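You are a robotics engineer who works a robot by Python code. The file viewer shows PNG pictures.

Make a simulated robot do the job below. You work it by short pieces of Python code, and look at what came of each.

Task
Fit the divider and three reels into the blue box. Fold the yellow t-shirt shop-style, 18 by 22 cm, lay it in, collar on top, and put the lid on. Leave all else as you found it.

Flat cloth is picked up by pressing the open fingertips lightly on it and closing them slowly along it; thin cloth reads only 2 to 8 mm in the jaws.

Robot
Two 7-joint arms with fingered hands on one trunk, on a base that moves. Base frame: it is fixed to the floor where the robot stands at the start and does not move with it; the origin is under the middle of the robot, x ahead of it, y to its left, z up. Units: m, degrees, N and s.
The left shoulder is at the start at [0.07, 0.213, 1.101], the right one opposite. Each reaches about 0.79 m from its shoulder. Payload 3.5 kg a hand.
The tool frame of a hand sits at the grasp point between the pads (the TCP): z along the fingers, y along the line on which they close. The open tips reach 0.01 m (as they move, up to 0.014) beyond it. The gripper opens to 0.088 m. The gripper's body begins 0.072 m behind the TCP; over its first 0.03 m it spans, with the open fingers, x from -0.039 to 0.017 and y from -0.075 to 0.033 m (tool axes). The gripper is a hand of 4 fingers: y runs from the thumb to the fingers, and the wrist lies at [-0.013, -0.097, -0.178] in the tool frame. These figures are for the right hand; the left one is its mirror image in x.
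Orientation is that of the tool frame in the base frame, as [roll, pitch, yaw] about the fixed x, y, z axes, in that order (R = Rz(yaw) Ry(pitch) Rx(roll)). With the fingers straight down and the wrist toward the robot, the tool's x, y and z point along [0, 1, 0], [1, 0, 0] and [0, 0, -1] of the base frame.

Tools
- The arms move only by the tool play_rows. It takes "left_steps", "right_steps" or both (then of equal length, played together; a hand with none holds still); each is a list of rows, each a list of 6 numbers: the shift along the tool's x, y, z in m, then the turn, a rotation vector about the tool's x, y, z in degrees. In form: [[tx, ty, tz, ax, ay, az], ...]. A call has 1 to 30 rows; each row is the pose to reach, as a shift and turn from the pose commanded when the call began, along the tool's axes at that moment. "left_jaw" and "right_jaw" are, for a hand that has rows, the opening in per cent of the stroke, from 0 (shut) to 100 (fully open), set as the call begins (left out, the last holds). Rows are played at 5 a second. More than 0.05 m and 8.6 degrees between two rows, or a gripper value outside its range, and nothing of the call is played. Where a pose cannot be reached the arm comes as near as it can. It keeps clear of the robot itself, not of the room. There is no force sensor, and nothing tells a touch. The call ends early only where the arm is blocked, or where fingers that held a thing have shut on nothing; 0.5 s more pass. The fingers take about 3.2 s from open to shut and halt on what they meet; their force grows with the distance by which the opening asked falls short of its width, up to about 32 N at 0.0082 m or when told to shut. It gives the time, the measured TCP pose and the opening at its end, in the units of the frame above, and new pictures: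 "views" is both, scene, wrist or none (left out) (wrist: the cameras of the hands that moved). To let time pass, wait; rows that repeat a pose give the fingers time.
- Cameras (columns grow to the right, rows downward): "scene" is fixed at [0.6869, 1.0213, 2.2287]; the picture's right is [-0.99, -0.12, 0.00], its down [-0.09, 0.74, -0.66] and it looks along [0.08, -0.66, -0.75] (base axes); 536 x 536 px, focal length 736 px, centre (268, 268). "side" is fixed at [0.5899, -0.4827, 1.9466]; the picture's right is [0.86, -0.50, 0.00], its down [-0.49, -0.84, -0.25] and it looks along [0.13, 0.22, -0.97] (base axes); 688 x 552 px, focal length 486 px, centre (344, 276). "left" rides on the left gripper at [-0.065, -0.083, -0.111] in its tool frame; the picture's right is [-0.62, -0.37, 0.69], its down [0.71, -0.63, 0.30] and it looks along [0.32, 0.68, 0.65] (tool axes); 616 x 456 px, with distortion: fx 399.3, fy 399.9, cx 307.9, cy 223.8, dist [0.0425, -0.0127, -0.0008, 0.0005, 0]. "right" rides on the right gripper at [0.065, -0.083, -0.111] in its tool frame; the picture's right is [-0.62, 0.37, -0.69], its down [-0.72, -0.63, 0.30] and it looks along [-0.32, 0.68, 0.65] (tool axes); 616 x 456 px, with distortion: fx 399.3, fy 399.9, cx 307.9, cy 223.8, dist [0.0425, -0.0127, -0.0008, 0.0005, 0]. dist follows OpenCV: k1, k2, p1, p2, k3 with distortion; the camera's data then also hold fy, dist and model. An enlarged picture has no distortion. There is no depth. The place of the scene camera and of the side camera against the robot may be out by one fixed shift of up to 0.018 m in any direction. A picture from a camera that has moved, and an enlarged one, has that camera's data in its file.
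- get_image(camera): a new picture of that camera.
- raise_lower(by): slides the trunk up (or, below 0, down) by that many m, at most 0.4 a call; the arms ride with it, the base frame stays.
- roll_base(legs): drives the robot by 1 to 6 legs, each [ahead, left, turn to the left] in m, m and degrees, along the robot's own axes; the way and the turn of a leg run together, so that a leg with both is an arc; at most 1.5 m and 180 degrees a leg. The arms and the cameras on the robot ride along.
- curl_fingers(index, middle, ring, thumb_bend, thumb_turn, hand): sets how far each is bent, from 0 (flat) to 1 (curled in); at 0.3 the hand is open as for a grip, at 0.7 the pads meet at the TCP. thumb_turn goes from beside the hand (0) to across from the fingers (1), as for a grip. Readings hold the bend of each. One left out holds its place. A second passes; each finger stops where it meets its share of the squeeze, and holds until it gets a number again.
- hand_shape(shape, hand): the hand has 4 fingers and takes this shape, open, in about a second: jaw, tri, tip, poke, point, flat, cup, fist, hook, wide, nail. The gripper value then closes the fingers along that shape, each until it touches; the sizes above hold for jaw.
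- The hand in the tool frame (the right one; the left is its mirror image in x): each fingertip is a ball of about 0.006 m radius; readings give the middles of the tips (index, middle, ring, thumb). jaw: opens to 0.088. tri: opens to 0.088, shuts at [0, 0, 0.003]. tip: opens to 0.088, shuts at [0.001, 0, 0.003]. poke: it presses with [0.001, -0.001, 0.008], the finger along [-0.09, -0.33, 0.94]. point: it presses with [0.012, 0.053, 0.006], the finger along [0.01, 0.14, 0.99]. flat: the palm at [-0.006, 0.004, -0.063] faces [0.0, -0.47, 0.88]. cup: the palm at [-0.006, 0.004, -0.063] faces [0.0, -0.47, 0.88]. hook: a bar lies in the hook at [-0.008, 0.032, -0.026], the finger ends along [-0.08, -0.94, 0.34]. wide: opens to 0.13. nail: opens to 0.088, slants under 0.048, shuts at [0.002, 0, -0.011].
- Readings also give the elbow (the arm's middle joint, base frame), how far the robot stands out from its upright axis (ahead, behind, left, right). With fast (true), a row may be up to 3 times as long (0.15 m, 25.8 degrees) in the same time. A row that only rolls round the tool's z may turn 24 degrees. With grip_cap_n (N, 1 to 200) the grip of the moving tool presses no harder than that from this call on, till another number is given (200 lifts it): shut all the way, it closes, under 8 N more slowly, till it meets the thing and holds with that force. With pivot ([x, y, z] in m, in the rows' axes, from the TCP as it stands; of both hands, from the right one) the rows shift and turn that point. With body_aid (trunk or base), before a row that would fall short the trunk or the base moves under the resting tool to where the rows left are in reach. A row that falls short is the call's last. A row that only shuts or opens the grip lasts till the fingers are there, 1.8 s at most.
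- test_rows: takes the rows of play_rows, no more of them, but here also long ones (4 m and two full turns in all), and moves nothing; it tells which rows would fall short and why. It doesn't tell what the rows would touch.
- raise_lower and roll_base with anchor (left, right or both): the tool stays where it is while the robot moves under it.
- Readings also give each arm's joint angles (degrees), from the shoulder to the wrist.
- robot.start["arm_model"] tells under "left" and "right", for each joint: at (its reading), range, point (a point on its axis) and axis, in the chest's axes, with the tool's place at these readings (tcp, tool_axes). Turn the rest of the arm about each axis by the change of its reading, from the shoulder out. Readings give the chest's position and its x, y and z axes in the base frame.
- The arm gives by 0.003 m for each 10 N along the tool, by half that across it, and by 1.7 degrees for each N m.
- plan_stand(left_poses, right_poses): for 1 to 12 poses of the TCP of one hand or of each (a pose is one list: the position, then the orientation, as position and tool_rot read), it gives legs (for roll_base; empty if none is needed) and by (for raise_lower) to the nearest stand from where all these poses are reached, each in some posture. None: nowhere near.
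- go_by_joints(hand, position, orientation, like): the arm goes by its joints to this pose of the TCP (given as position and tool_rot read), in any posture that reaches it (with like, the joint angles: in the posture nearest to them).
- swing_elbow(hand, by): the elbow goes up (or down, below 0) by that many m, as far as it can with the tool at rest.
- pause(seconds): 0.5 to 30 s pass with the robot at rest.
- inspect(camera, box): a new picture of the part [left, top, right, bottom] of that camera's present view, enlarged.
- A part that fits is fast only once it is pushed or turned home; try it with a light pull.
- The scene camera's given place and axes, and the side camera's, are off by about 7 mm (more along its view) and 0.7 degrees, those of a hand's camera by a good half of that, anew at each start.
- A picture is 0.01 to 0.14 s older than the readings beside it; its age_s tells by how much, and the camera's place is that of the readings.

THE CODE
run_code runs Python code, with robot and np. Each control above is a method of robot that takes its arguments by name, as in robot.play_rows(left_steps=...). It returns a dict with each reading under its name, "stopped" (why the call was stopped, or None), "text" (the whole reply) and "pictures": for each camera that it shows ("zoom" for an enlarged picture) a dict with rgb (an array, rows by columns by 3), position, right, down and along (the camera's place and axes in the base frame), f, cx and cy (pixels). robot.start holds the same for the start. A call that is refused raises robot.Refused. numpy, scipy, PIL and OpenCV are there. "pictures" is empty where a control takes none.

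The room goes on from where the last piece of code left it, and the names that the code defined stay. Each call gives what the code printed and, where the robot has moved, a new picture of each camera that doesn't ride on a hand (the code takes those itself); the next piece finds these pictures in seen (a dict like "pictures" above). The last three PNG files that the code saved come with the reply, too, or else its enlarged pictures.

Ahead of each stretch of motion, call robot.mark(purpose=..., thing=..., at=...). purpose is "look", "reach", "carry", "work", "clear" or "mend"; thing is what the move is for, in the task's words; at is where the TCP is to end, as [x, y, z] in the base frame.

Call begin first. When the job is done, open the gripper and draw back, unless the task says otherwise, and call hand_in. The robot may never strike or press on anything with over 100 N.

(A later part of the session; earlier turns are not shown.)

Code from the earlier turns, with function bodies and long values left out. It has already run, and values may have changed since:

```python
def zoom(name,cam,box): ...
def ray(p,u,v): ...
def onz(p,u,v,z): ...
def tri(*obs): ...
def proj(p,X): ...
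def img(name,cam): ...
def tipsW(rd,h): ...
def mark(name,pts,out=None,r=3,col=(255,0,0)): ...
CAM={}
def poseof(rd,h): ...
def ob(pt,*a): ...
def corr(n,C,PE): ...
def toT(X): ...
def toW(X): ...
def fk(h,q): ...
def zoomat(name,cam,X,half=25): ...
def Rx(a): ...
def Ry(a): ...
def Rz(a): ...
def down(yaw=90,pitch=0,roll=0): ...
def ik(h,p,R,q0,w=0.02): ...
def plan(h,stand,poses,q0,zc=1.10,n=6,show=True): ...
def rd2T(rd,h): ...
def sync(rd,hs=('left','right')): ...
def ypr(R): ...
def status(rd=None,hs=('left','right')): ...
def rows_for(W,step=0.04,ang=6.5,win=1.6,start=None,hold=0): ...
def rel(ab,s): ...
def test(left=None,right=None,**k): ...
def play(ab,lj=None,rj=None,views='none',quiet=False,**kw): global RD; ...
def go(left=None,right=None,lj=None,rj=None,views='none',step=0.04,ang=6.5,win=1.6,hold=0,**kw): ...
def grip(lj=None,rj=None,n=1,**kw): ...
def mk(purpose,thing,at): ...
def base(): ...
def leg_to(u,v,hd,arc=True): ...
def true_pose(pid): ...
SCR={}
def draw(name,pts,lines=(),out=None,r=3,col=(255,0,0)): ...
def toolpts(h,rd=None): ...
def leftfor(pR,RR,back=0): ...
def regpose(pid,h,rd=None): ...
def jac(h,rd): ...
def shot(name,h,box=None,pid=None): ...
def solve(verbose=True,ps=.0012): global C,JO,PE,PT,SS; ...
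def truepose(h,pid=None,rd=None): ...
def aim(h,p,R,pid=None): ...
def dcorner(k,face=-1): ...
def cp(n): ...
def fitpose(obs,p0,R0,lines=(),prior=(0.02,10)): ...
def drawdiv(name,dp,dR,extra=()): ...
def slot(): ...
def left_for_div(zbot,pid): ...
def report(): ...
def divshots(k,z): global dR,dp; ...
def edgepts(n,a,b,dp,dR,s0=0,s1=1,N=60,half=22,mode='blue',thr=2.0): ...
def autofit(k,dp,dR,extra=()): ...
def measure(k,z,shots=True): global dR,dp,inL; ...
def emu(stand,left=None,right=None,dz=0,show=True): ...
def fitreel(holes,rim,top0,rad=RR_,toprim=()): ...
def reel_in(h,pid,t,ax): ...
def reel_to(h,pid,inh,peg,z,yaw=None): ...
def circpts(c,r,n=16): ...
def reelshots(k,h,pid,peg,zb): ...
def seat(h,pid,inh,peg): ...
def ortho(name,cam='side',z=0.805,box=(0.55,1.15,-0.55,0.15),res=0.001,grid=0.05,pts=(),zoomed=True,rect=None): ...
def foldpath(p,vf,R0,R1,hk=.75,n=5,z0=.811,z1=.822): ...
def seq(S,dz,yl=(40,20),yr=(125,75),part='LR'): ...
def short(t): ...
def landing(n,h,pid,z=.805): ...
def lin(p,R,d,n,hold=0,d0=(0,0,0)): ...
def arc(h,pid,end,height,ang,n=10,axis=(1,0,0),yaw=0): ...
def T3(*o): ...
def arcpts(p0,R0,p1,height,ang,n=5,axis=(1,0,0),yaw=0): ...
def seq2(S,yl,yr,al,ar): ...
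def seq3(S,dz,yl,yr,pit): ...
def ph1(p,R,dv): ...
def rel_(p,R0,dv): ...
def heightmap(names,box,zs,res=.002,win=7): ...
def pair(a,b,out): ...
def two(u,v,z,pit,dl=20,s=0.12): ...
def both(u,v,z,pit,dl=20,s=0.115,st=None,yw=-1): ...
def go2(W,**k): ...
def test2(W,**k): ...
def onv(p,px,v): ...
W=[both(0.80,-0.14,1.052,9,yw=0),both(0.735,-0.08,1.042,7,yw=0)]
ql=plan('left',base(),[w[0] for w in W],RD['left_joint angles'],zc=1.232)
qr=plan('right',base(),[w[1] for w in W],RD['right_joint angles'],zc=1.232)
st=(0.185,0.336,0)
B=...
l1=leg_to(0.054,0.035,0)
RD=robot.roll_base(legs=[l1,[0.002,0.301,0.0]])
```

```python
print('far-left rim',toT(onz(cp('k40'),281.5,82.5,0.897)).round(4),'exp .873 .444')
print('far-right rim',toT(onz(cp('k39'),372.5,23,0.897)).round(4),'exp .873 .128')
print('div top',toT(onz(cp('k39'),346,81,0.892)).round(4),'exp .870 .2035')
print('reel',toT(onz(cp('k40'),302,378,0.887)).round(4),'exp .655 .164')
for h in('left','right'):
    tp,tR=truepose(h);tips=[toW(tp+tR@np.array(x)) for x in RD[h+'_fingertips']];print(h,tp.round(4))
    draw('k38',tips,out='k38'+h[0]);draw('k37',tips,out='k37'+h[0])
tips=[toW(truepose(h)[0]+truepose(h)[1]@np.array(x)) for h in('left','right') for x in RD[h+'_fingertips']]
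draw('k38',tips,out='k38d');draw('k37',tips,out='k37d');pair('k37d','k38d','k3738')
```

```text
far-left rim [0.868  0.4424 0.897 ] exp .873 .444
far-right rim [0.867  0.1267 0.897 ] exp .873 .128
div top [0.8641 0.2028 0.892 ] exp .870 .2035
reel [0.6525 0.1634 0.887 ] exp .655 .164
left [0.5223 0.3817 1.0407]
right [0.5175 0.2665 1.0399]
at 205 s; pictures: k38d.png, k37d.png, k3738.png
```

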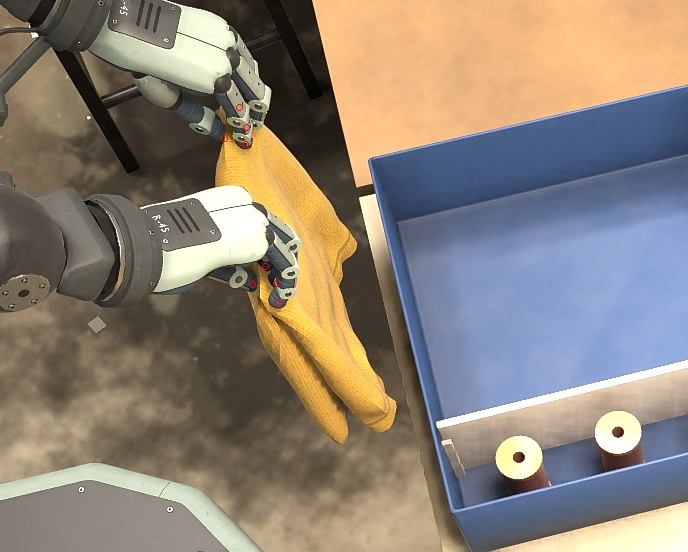

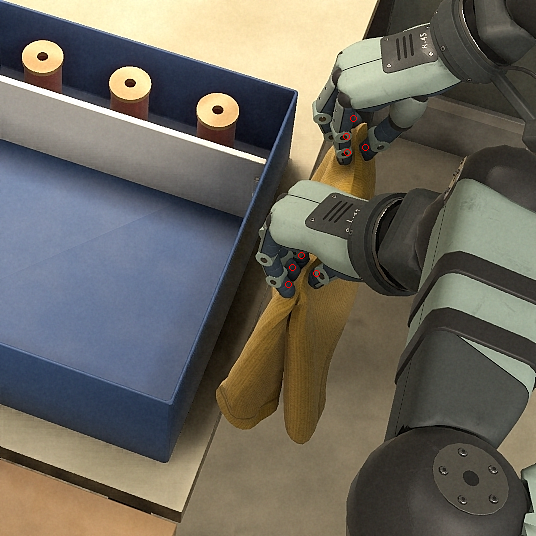

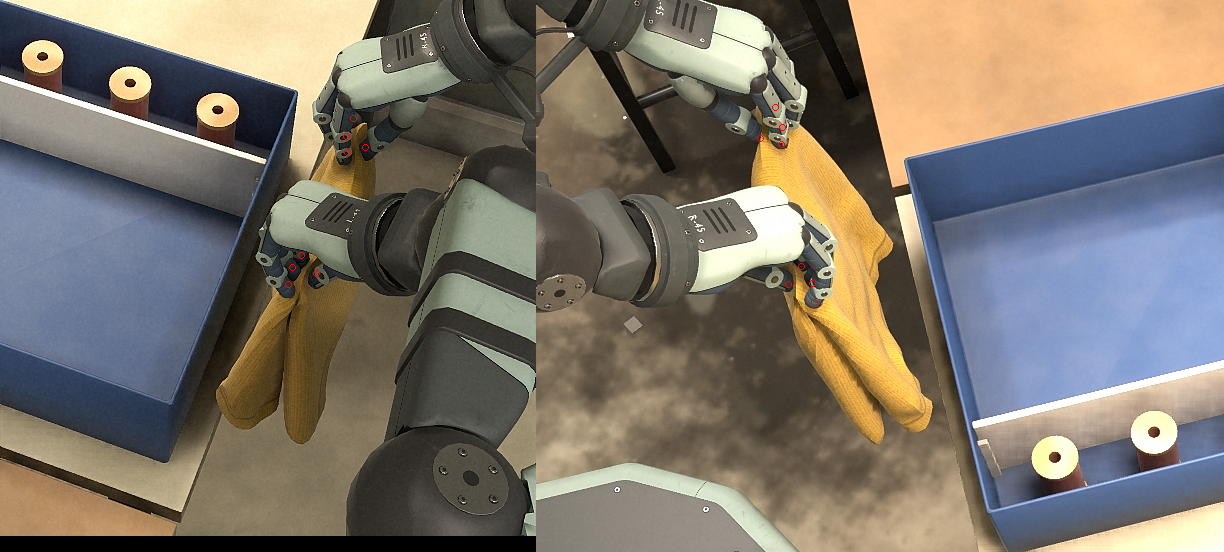

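```python
mk('carry','yellow t-shirt',(0.648,0.324,1.042))
RD=robot.roll_base(legs=[leg_to(0.185,0.336,0)]);sync(RD);print(RD['stopped']);status()
def look(tag,X,hs=100,hd=90,hands=True):
    zoomat(tag+'a','scene',toW(X),half=hs);zoomat(tag+'b','side',toW(X),half=hd)
    if hands: shot(tag+'l','left');shot(tag+'r','right');pair(tag+'l',tag+'r',tag+'h')
    pair(tag+'a',tag+'b',tag+'f')
look('m1',[0.65,0.324,0.93])
```

```text
None
t 207.0 stopped None base T [0.1832 0.3394] 0.07 chest z 1.2321
  left [0.6489 0.3879 1.0432] [70.2  7.1  0. ] w 0.0 err [0. 0. 0.] [0. 0. 0.] elbow [0.51 0.68 1.31] q [107.  30.  80. 126.  69.  31. -17.]
  right [0.6468 0.2735 1.0405] [110.1   6.9   0.1] w 0.0 err [0. 0. 0.] [0. 0. 0.] elbow [0.42 0.18 1.47] q [151.  -9.  15. 130.  -2.  24.  -2.]
at 208 s; pictures: scene, side, m1r.png, m1h.png, m1f.png
```

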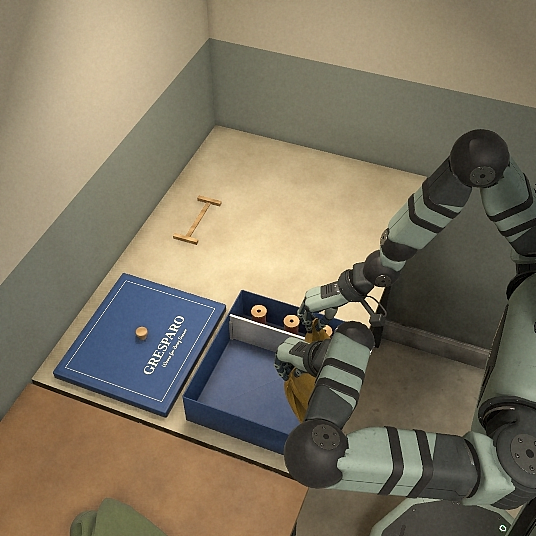

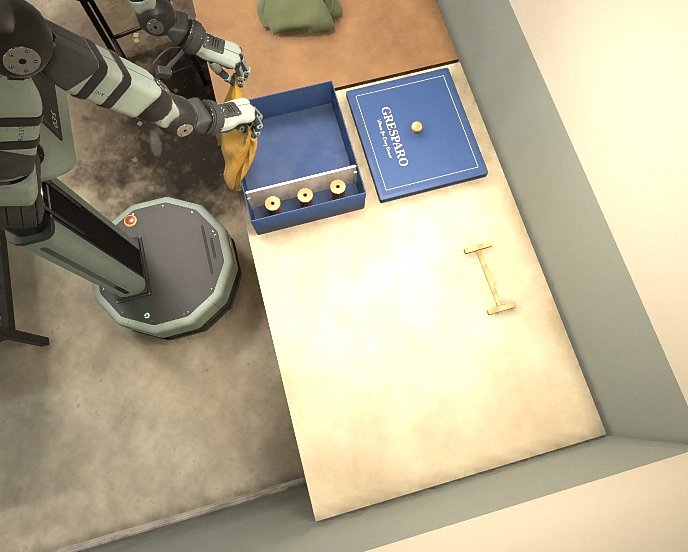

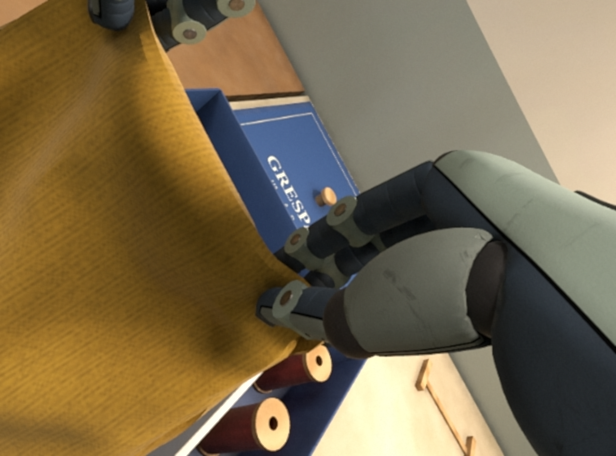

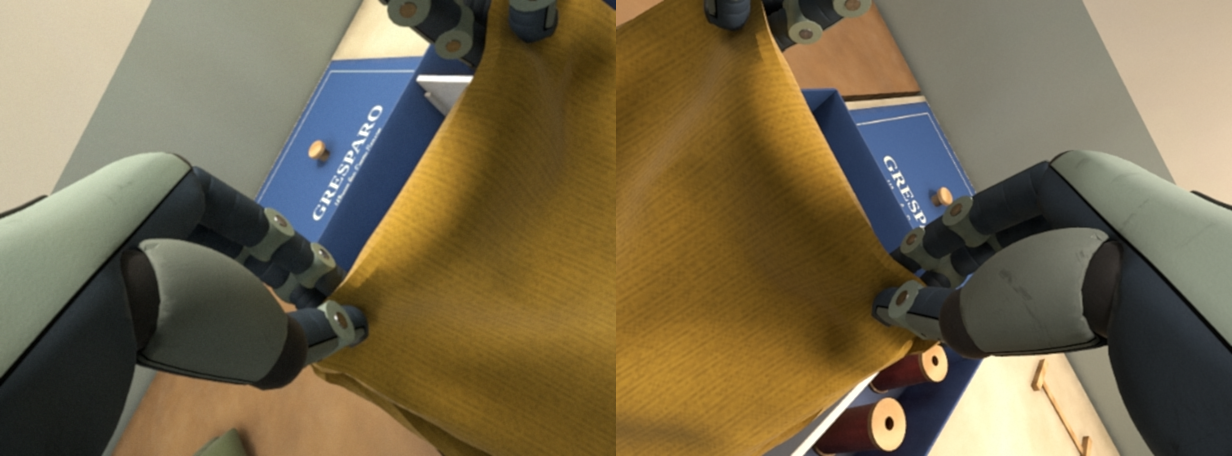

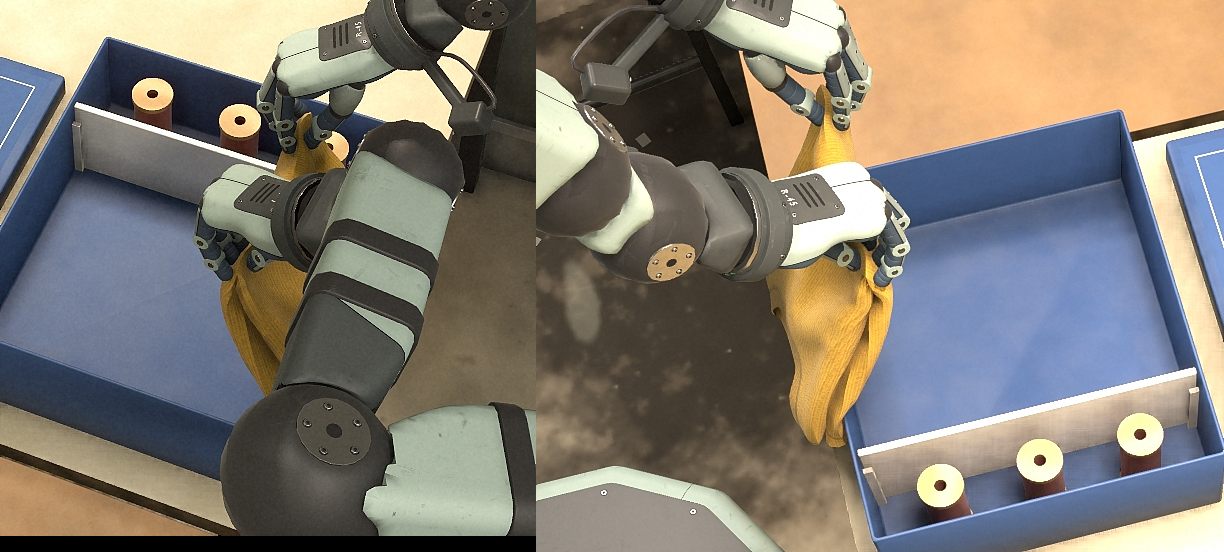

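```python
mk('carry','yellow t-shirt',(0.825,0.324,0.83))
B=[both(0.69,0.327,1.008,5,yw=0),both(0.725,0.325,0.962,3,yw=0),both(0.742,0.324,0.92,3,yw=0)]
test2(B,step=0.02)
go2(B,step=0.02)
look('m2',[0.70,0.324,0.90])
```

```text
10 rows; every row is in reach
left fingertips at the last pose, as now bent (base frame): [[0.818, 0.174, 0.917], [0.825, 0.185, 0.918], [0.828, 0.2, 0.921], [0.808, 0.186, 0.917]]
right fingertips at the last pose, as now bent (base frame): [[0.793, 0.078, 0.914], [0.794, 0.062, 0.915], [0.788, 0.046, 0.918], [0.778, 0.07, 0.915]]
t 211.1 stopped None base T [0.1832 0.3394] 0.07 chest z 1.2326
  left [0.7426 0.3811 0.9211] [69.9  3.1 -0.1] w 0.0 err [-0.4 -0.4  0.1] [ 0.1 -0.1 -0.1] elbow [0.53 0.65 1.23] q [ 91.  24.  71.  94.  43.  30. -48.]
  right [0.7415 0.2655 0.9192] [109.8   3.4  -0.2] w 0.0 err [ 0.5 -1.   0.2] [ 0.3 -0.3 -0.2] elbow [0.52 0.18 1.36] q [121.  -9.   7. 100.  -4.  20.  -9.]
at 211 s; pictures: scene, side, m2r.png, m2h.png, m2f.png
```

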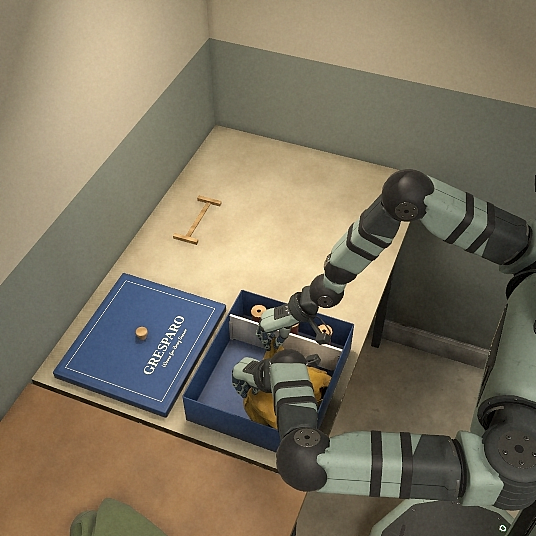

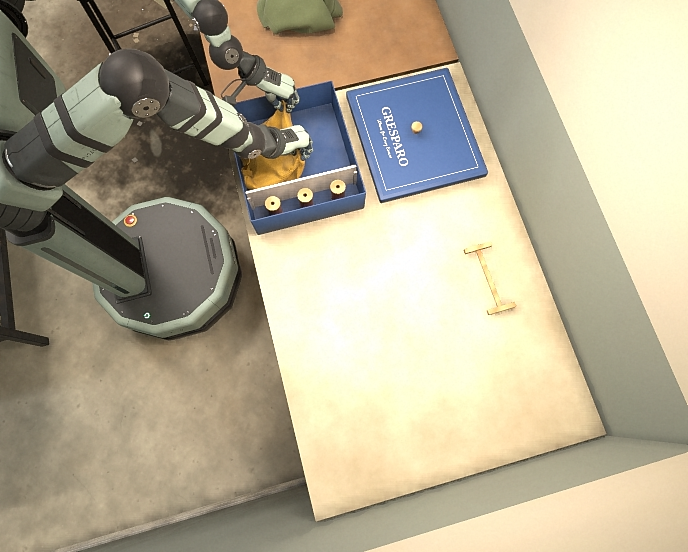

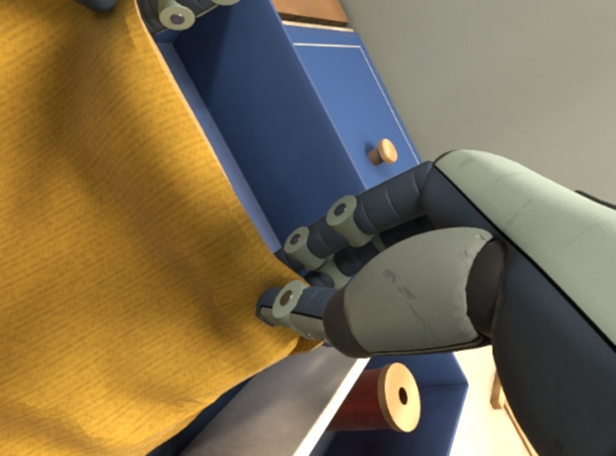

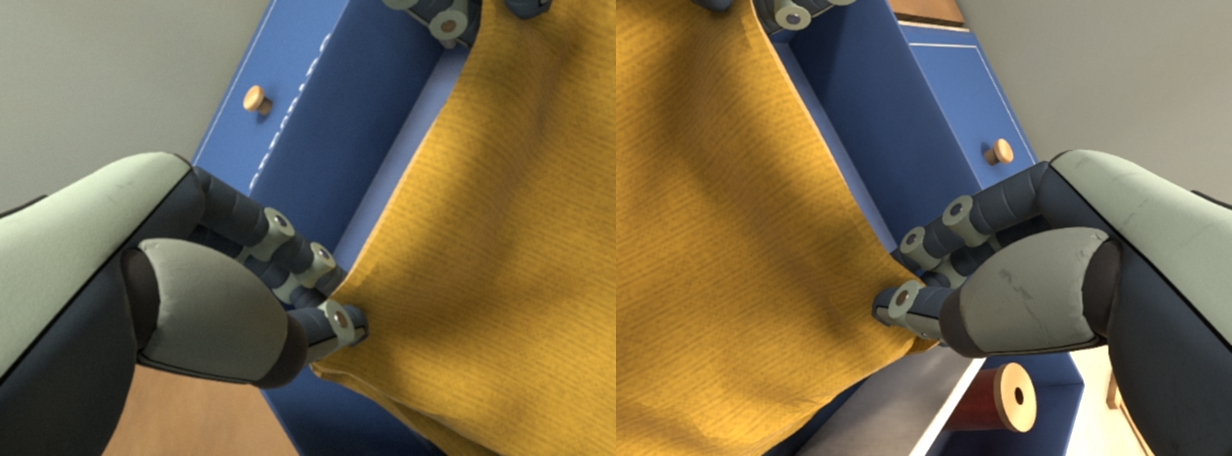

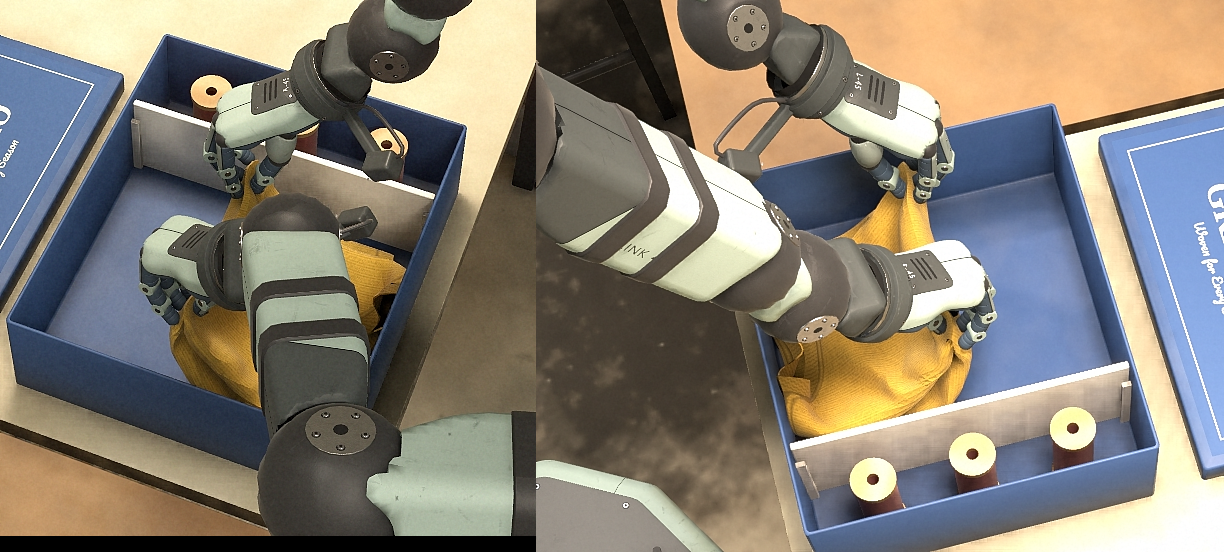

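```python
B=[both(0.778,0.324,0.885,5,yw=0),both(0.805,0.324,0.852,9,yw=0),both(0.818,0.324,0.836,12,yw=0)]
test2(B,step=0.018)
go2(B,step=0.018)
look('m3',[0.73,0.324,0.86],hs=90,hd=80)
```

```text
8 rows; every row is in reach
left fingertips at the last pose, as now bent (base frame): [[0.892, 0.154, 0.834], [0.899, 0.166, 0.835], [0.901, 0.181, 0.836], [0.882, 0.166, 0.832]]
right fingertips at the last pose, as now bent (base frame): [[0.867, 0.059, 0.832], [0.868, 0.043, 0.833], [0.862, 0.027, 0.834], [0.852, 0.051, 0.831]]
t 213.8 stopped None base T [0.1832 0.3394] 0.07 chest z 1.2325
  left [0.8194 0.3807 0.8368] [70. 12.  0.] w 0.0 err [ 0.4 -0.8 -0.2] [ 0.  0. -0.] elbow [0.53 0.61 1.16] q [ 79.  16.  63.  68.  14.  25. -66.]
  right [0.8166 0.2653 0.8352] [110.   12.1  -0.3] w 0.0 err [-0.4 -1.2  0.2] [ 0.3  0.  -0. ] elbow [0.55 0.17 1.24] q [ 98.  -7.   3.  72.  -8.  23. -13.]
at 214 s; pictures: scene, side, m3r.png, m3h.png, m3f.png
```

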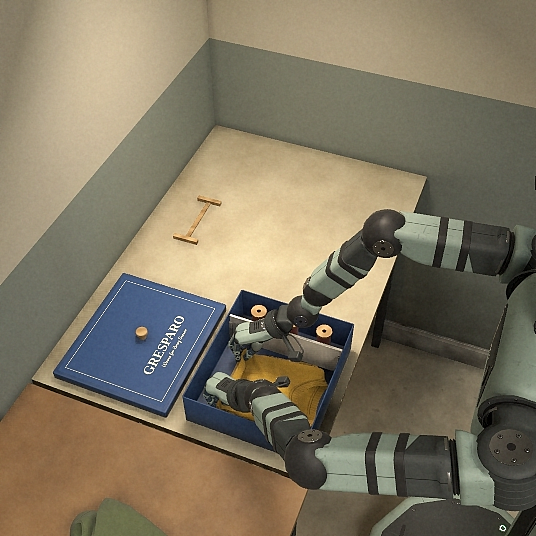

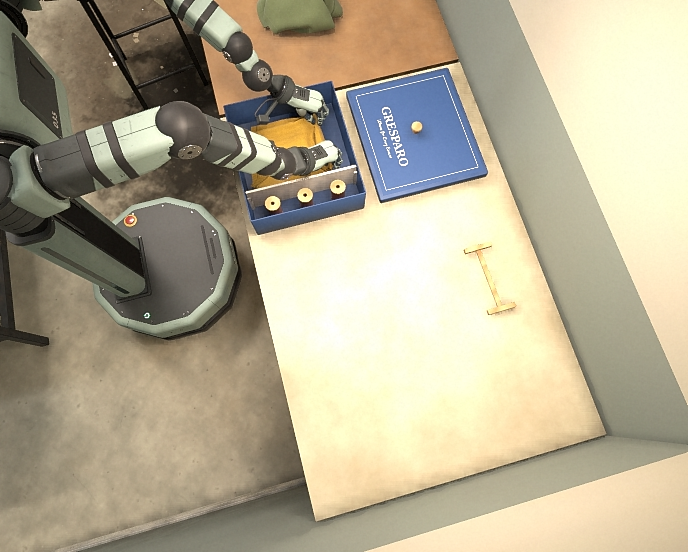

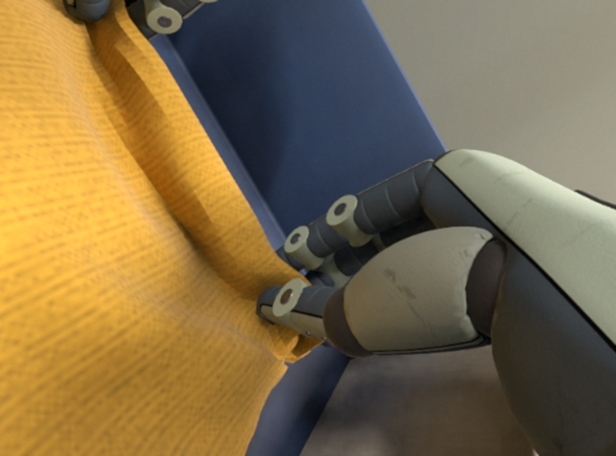

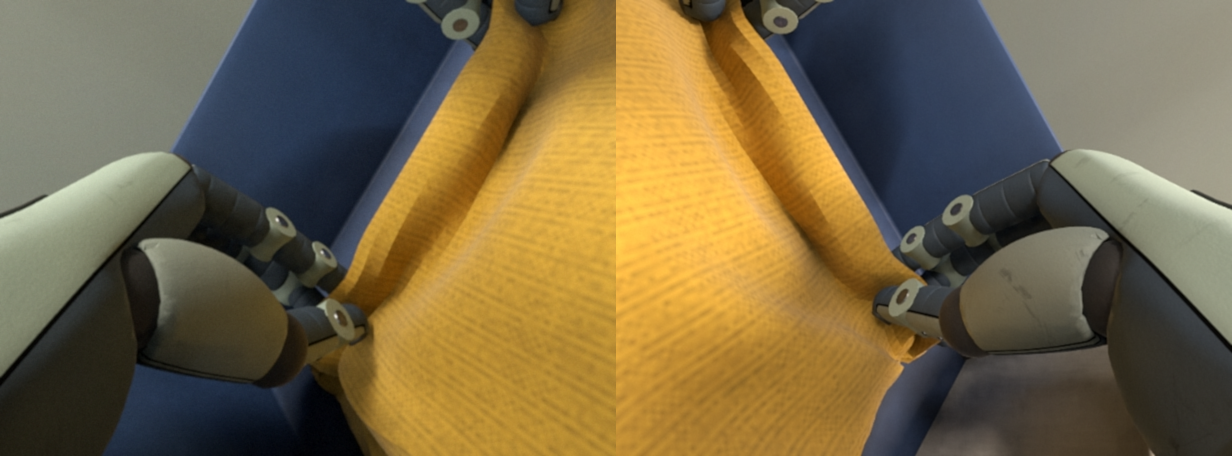

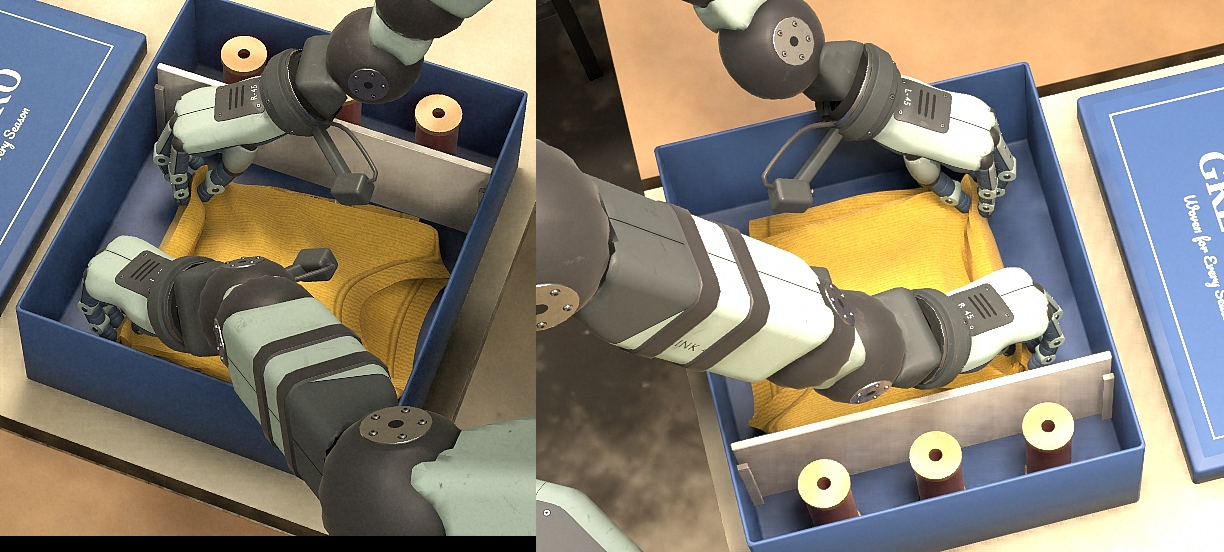

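```python
ortho('m4','side',z=0.83,box=(0.56,0.90,0.16,0.48),res=0.0005)
ortho('m5','scene',z=0.83,box=(0.56,0.90,0.16,0.48),res=0.0005);pair('m4','m5','m45')
```

```text
at 214 s; pictures: m4.png, m5.png, m45.png
```

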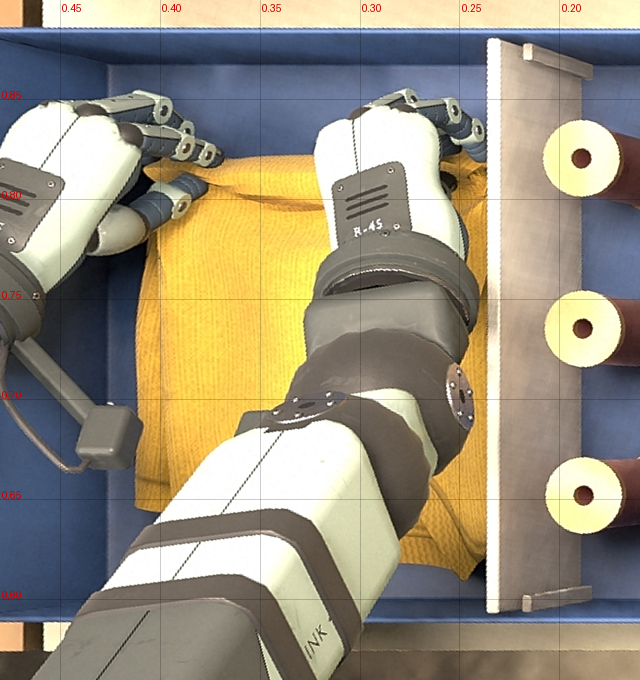

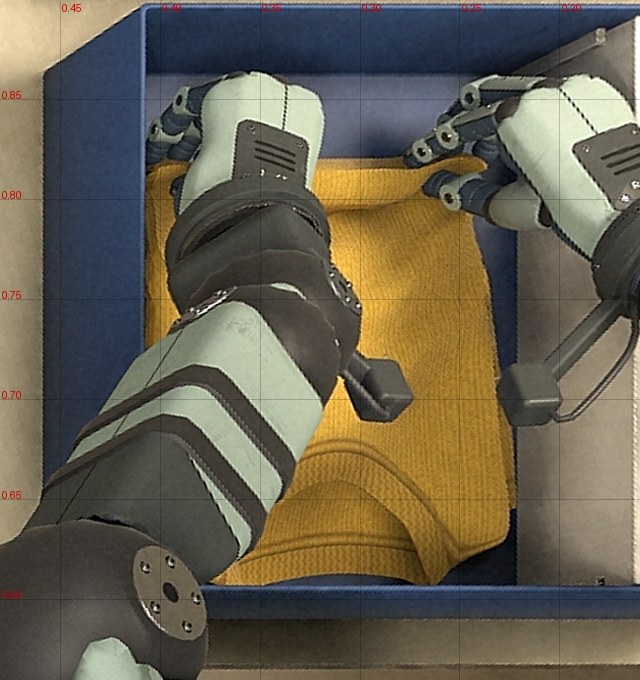

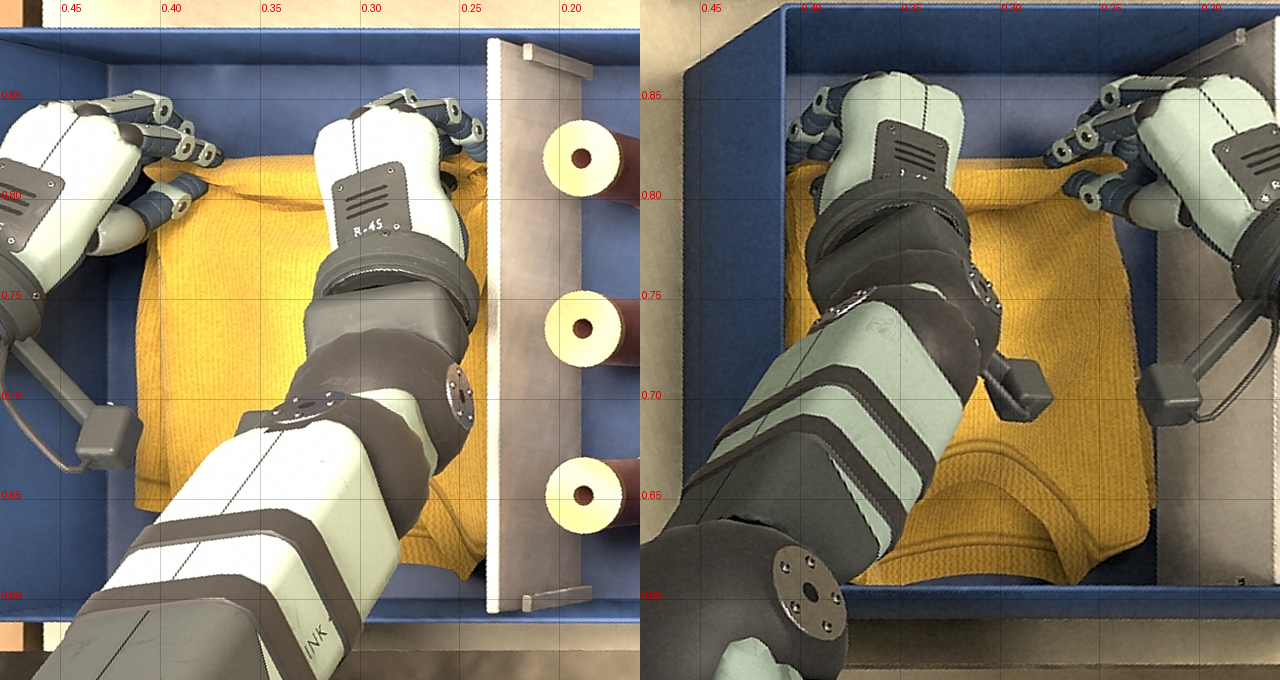

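```python
mk('clear','yellow t-shirt',(0.822,0.324,0.91))
rows=[both(0.820,0.324,0.835,12,yw=0),both(0.822,0.324,0.835,12,yw=0),both(0.823,0.324,0.836,12,yw=0),both(0.824,0.324,0.839,12,yw=0),both(0.824,0.324,0.847,12,yw=0),both(0.824,0.324,0.862,12,yw=0),both(0.823,0.324,0.885,12,yw=0),both(0.821,0.324,0.905,12,yw=0),both(0.82,0.324,0.915,12,yw=0)]
play({'left':[r[0] for r in rows],'right':[r[1] for r in rows]},32,32)
look('m6',[0.73,0.324,0.86],hs=90,hd=80)
```

```text
t 216.2 stopped None base T [0.1832 0.3394] 0.07 chest z 1.2329
  left [0.8216 0.3815 0.9155] [70.  11.9  0. ] w 0.0279 err [ 0.6 -0.  -0.5] [ 0.   0.1 -0. ] elbow [0.53 0.63 1.21] q [ 88.  21.  68.  78.  26.  26. -61.]
  right [0.8193 0.265  0.9136] [109.9  12.   -0.1] w 0.0294 err [ 0.3 -1.5 -0.4] [ 0.1  0.  -0.1] elbow [0.54 0.17 1.31] q [112.  -7.   4.  83.  -8.  20. -12.]
at 216 s; pictures: scene, side, m6r.png, m6h.png, m6f.png
```

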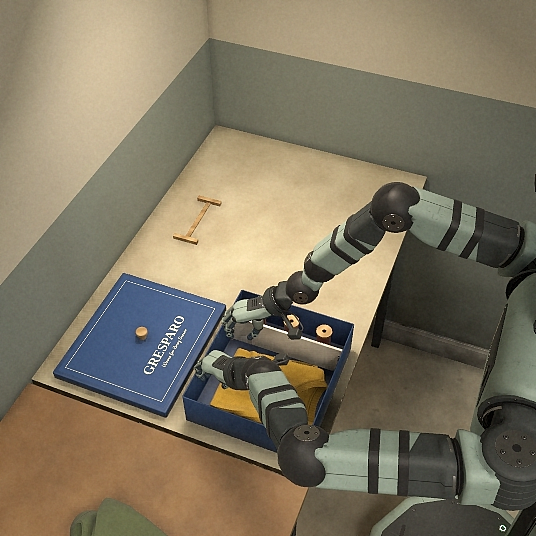

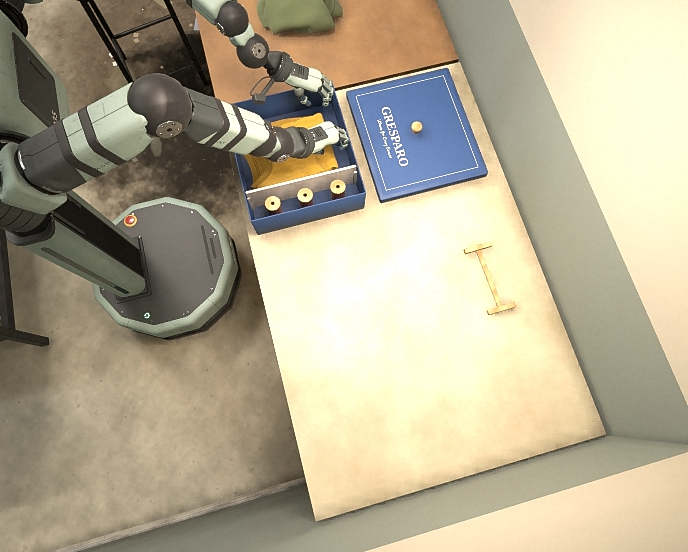

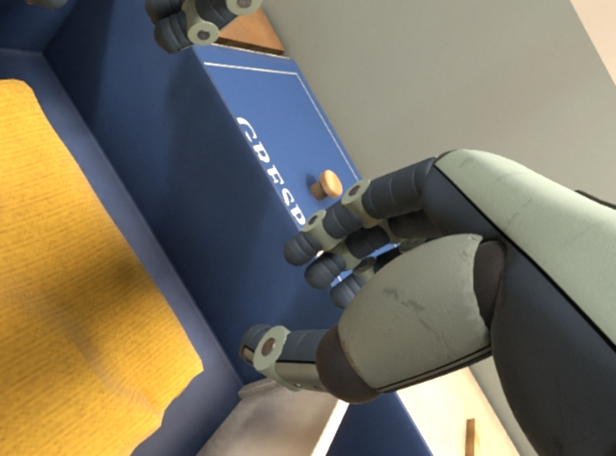

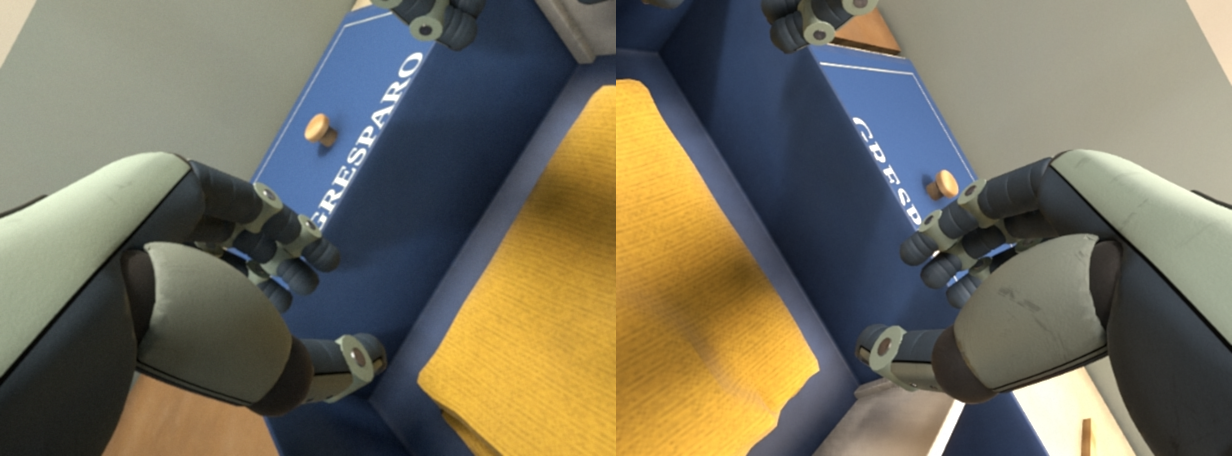

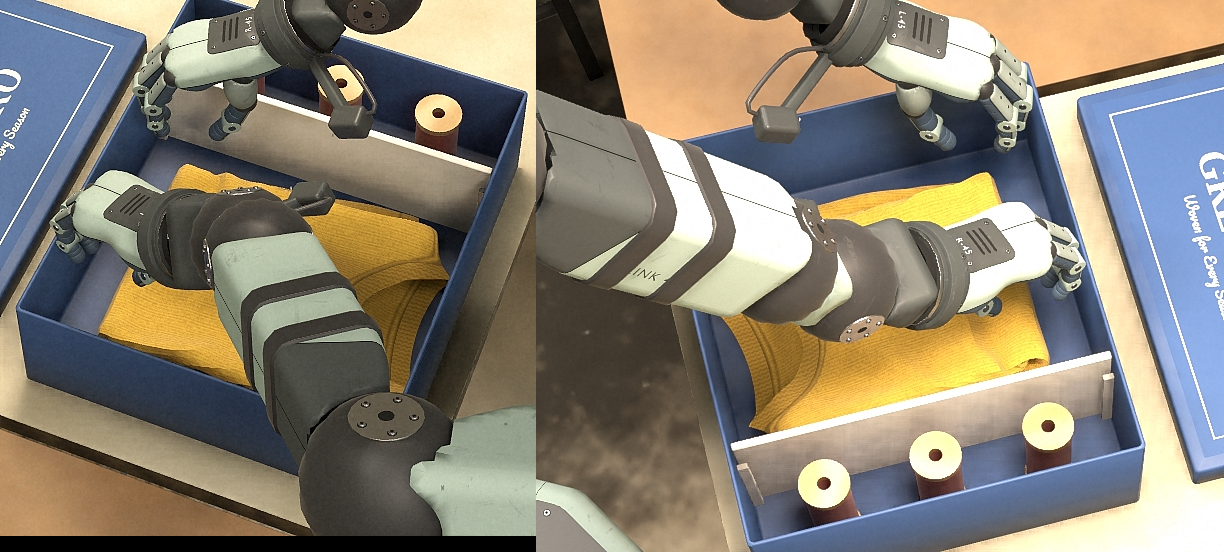

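```python
shot('n1','left',box=[281,100,361,160],pid='m6l');shot('n2','right',box=[287,155,367,215],pid='m6r');pair('n1','n2','n12')
zoomat('n3','scene',toW([1.058,0.294,0.838]),half=18);zoomat('n4','side',toW([1.058,0.294,0.838]),half=14);pair('n3','n4','n34')
pair('n1','n2','n12');pair('n3','n4','n34')
print({k:toT(v).round(4) for k,v in PT.items()})
```

```text
{'P1': array([0.8157, 0.1636, 0.8328]), 'P1b': array([0.8158, 0.1634, 0.8046]), 'P1n': array([0.8145, 0.1638, 0.8326]), 'P2': array([0.7356, 0.1638, 0.8326]), 'P2b': array([0.7356, 0.1633, 0.8047]), 'P2n': array([0.7346, 0.1636, 0.8327]), 'P3': array([0.6558, 0.1635, 0.8326]), 'P3b': array([0.6552, 0.163 , 0.8047]), 'P3n': array([0.6545, 0.1638, 0.8326]), 'Ra': array([0.8685, 0.1968, 0.8719]), 'Rb': array([0.8685, 0.2087, 0.8718]), 'Rc': array([0.6031, 0.1965, 0.8717]), 'Rd': array([0.6033, 0.2081, 0.8718]), 'b1': array([0.8742, 0.1286, 0.8959]), 'b2': array([0.5978, 0.1274, 0.896 ]), 'b2low': array([0.5968, 0.1269, 0.8026]), 'b3': array([0.8733, 0.4436, 0.896 ]), 'colL': array([ 1.0527, -0.1503,  0.8034]), 'colR': array([ 1.0519, -0.2563,  0.8043]), 'd1': array([1.0722, 0.0022, 0.8175]), 'd2': array([1.1575, 0.0058, 0.8177]), 'd3': array([ 1.1631, -0.2653,  0.8179]), 'd4': array([ 1.078 , -0.2672,  0.8177]), 'hemL': array([ 0.602 , -0.0386,  0.8046]), 'hemR': array([ 0.6017, -0.3697,  0.8041]), 'hemR2': array([ 0.5962, -0.3583,  0.8046]), 'knob': array([1.0596, 0.2928, 0.8462]), 'l1': array([0.9364, 0.4339, 0.8243]), 'l2': array([1.1841, 0.4341, 0.8243]), 'l3': array([1.1836, 0.1511, 0.8243]), 'l4': array([0.9367, 0.1512, 0.8243]), 'pitL': array([ 0.8644, -0.0364,  0.8048]), 'pitR': array([ 0.8623, -0.3713,  0.8043]), 'q1': array([0.8146, 0.1638, 0.886 ]), 'q2': array([0.7336, 0.1631, 0.8858]), 'r1': array([1.0098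, 0.025 , 0.8818]), 'r2': array([ 0.7787, -0.4508,  0.8817]), 'r3': array([ 0.6895, -0.494 ,  0.8816]), 'rt19': array([0.8154, 0.1698, 0.9969]), 'rt22': array([0.7348, 0.1595, 0.9936]), 'rt26': array([0.6529, 0.1646, 0.9958]), 'slvLi': array([ 0.8481, -0.0011,  0.8049]), 'slvLo': array([0.9402, 0.0557, 0.8045]), 'slvRi': array([ 0.8496, -0.4076,  0.8046]), 'slvRo': array([ 0.939 , -0.4633,  0.8043]), 'slvRo2': array([ 0.9285, -0.453 ,  0.804 ]), 'tcorner': array([ 0.5734, -0.5451,  0.8014])}
at 216 s; pictures: n4.png, n12.png, n34.png
```

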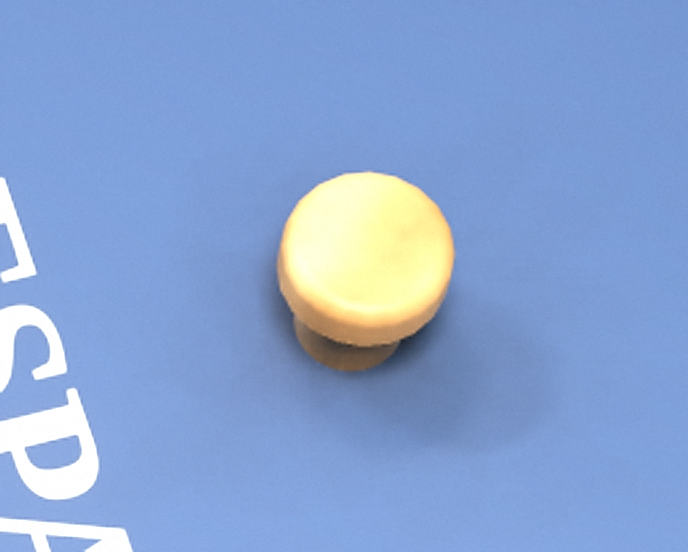

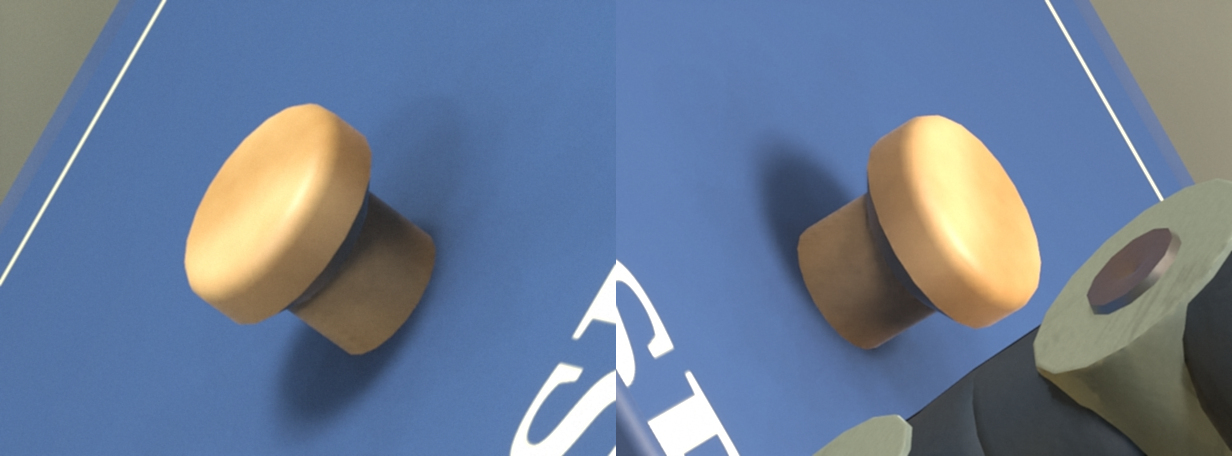

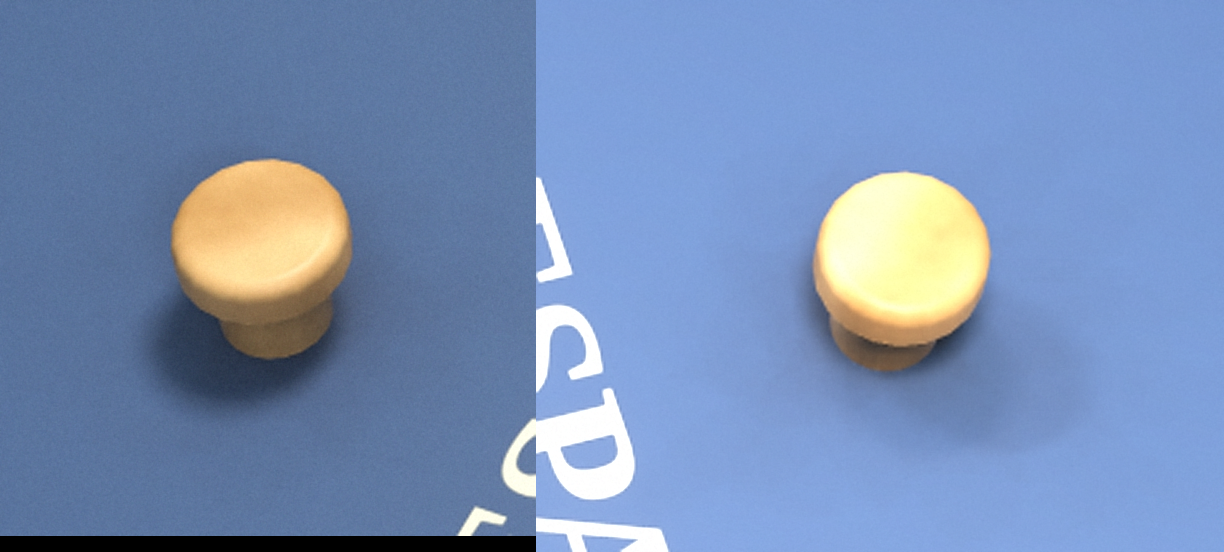

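```python
L=[((0.815,0.41,0.95),down(76,8,0)),((0.765,0.523,0.955),down(88,0,0))]
Rw=[((0.79,0.24,0.96),down(112,12,0)),((0.645,0.135,1.0),down(122,8,0))]
ql=plan('left',base(),L,RD['left_joint angles'],zc=1.232);qr=plan('right',base(),Rw,RD['right_joint angles'],zc=1.232)
S1=(0.43,0.11,0);S2=(0.22,0.11,0)
ql=plan('left',S1,[((1.06,0.293,0.88),down(88,0,0)),((1.06,0.293,0.835),down(88,0,0)),((1.05,0.293,0.95),down(88,0,0)),((0.95,0.287,0.96),down(88,0,0))],ql,zc=1.232)
plan('left',S2,[((0.735,0.287,0.93),down(88,0,0)),((0.735,0.287,0.905),down(88,0,0))],ql,zc=1.232)
test(left=L,right=Rw)
```

```text
left [0.815 0.41  0.95 ] q [ 92.  23.  72.  80.  39.  25. -53.] err 0.000 elbow [0.53 0.64 1.23] wrist [0.68 0.48 1.17]
left [0.765 0.523 0.955] q [ 96.  39.  72.  94.  52.  25. -42.] err 0.000 elbow [0.5  0.72 1.25] wrist [0.65 0.56 1.2 ]
right [0.79 0.24 0.96] q [121.  -4.   2.  95. -14.  20. -16.] err 0.000 elbow [0.52 0.15 1.36] wrist [0.64 0.16 1.18]
right [0.645 0.135 1.   ] q [139.  12. -17. 126. -38.  17. -54.] err 0.000 elbow [0.46 0.06 1.43] wrist [0.52 0.02 1.22]
left [1.06  0.293 0.88 ] q [ 86.  30.  69.  73.  39.  21. -52.] err 0.000 elbow [0.77 0.45 1.21] wrist [0.94 0.33 1.12]
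left [1.06  0.293 0.835] q [ 81.  27.  67.  67.  32.  20. -54.] err 0.000 elbow [0.77 0.44 1.18] wrist [0.94 0.33 1.08]
left [1.05  0.293 0.95 ] q [ 95.  34.  72.  82.  49.  20. -47.] err 0.000 elbow [0.76 0.46 1.25] wrist [0.93 0.33 1.19]
left [0.95  0.287 0.96 ] q [ 98.  44.  72. 111.  59.  32. -31.] err 0.000 elbow [0.73 0.51 1.26] wrist [0.84 0.32 1.21]
left [0.735 0.287 0.93 ] q [ 94.  44.  70. 110.  54.  35. -33.] err 0.000 elbow [0.52 0.51 1.24] wrist [0.63 0.33 1.18]
left [0.735 0.287 0.905] q [ 91.  43.  69. 108.  50.  37. -36.] err 0.000 elbow [0.52 0.51 1.23] wrist [0.63 0.33 1.15]
8 rows; every row is in reach
left fingertips at the last pose, as now bent (base frame): [[0.89, 0.302, 0.952], [0.894, 0.315, 0.952], [0.899, 0.328, 0.955], [0.852, 0.318, 0.952]]
right fingertips at the last pose, as now bent (base frame): [[0.676, -0.023, 0.999], [0.681, -0.036, 1.0], [0.685, -0.05, 1.001], [0.638, -0.04, 0.994]]
at 216 s; pictures: scene, side
```

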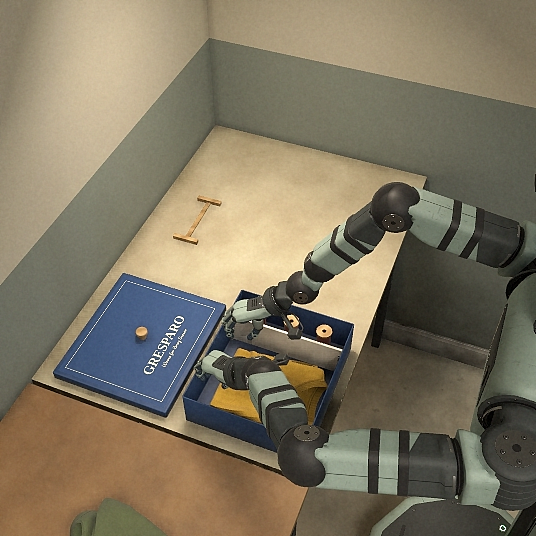

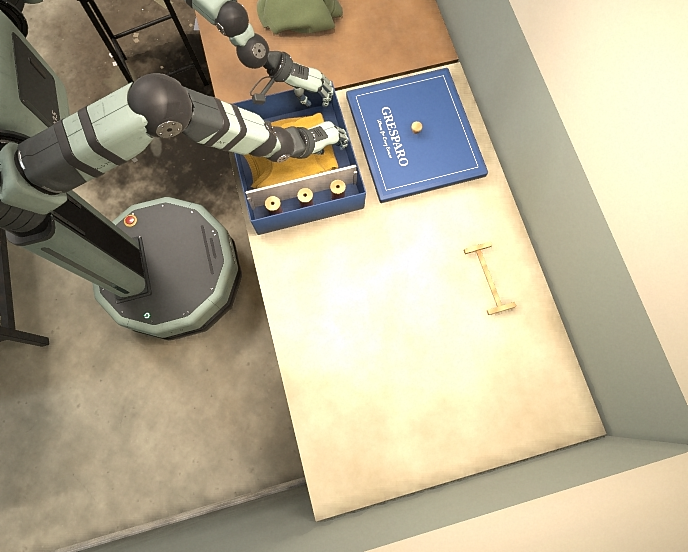

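```python
mk('clear','yellow t-shirt',(0.765,0.523,0.955))
go(left=L,right=Rw,lj=70,rj=60)
ortho('n5','side',z=0.828,box=(0.57,0.89,0.17,0.47),res=0.0005)
ortho('n6','scene',z=0.828,box=(0.57,0.89,0.17,0.47),res=0.0005)
shot('n7','left');shot('n8','right');pair('n7','n8','n78');pair('n5','n6','n56')
```

```text
t 218.2 stopped None base T [0.1832 0.3394] 0.07 chest z 1.2311
  left [0.7656 0.5223 0.9545] [88.1 -0.1  0. ] w 0.0633 err [ 0.6 -0.7 -0.5] [0.  0.1 0.1] elbow [0.5  0.72 1.25] q [ 96.  39.  74.  95.  53.  26. -42.]
  right [0.6456 0.1327 0.9995] [122.    8.    0.1] w 0.0519 err [ 0.6 -2.3 -0.5] [-0.1 -0.1 -0. ] elbow [0.46 0.06 1.43] q [140.  12. -18. 128. -39.  17. -55.]
at 218 s; pictures: scene, side, n8.png, n78.png, n56.png
```

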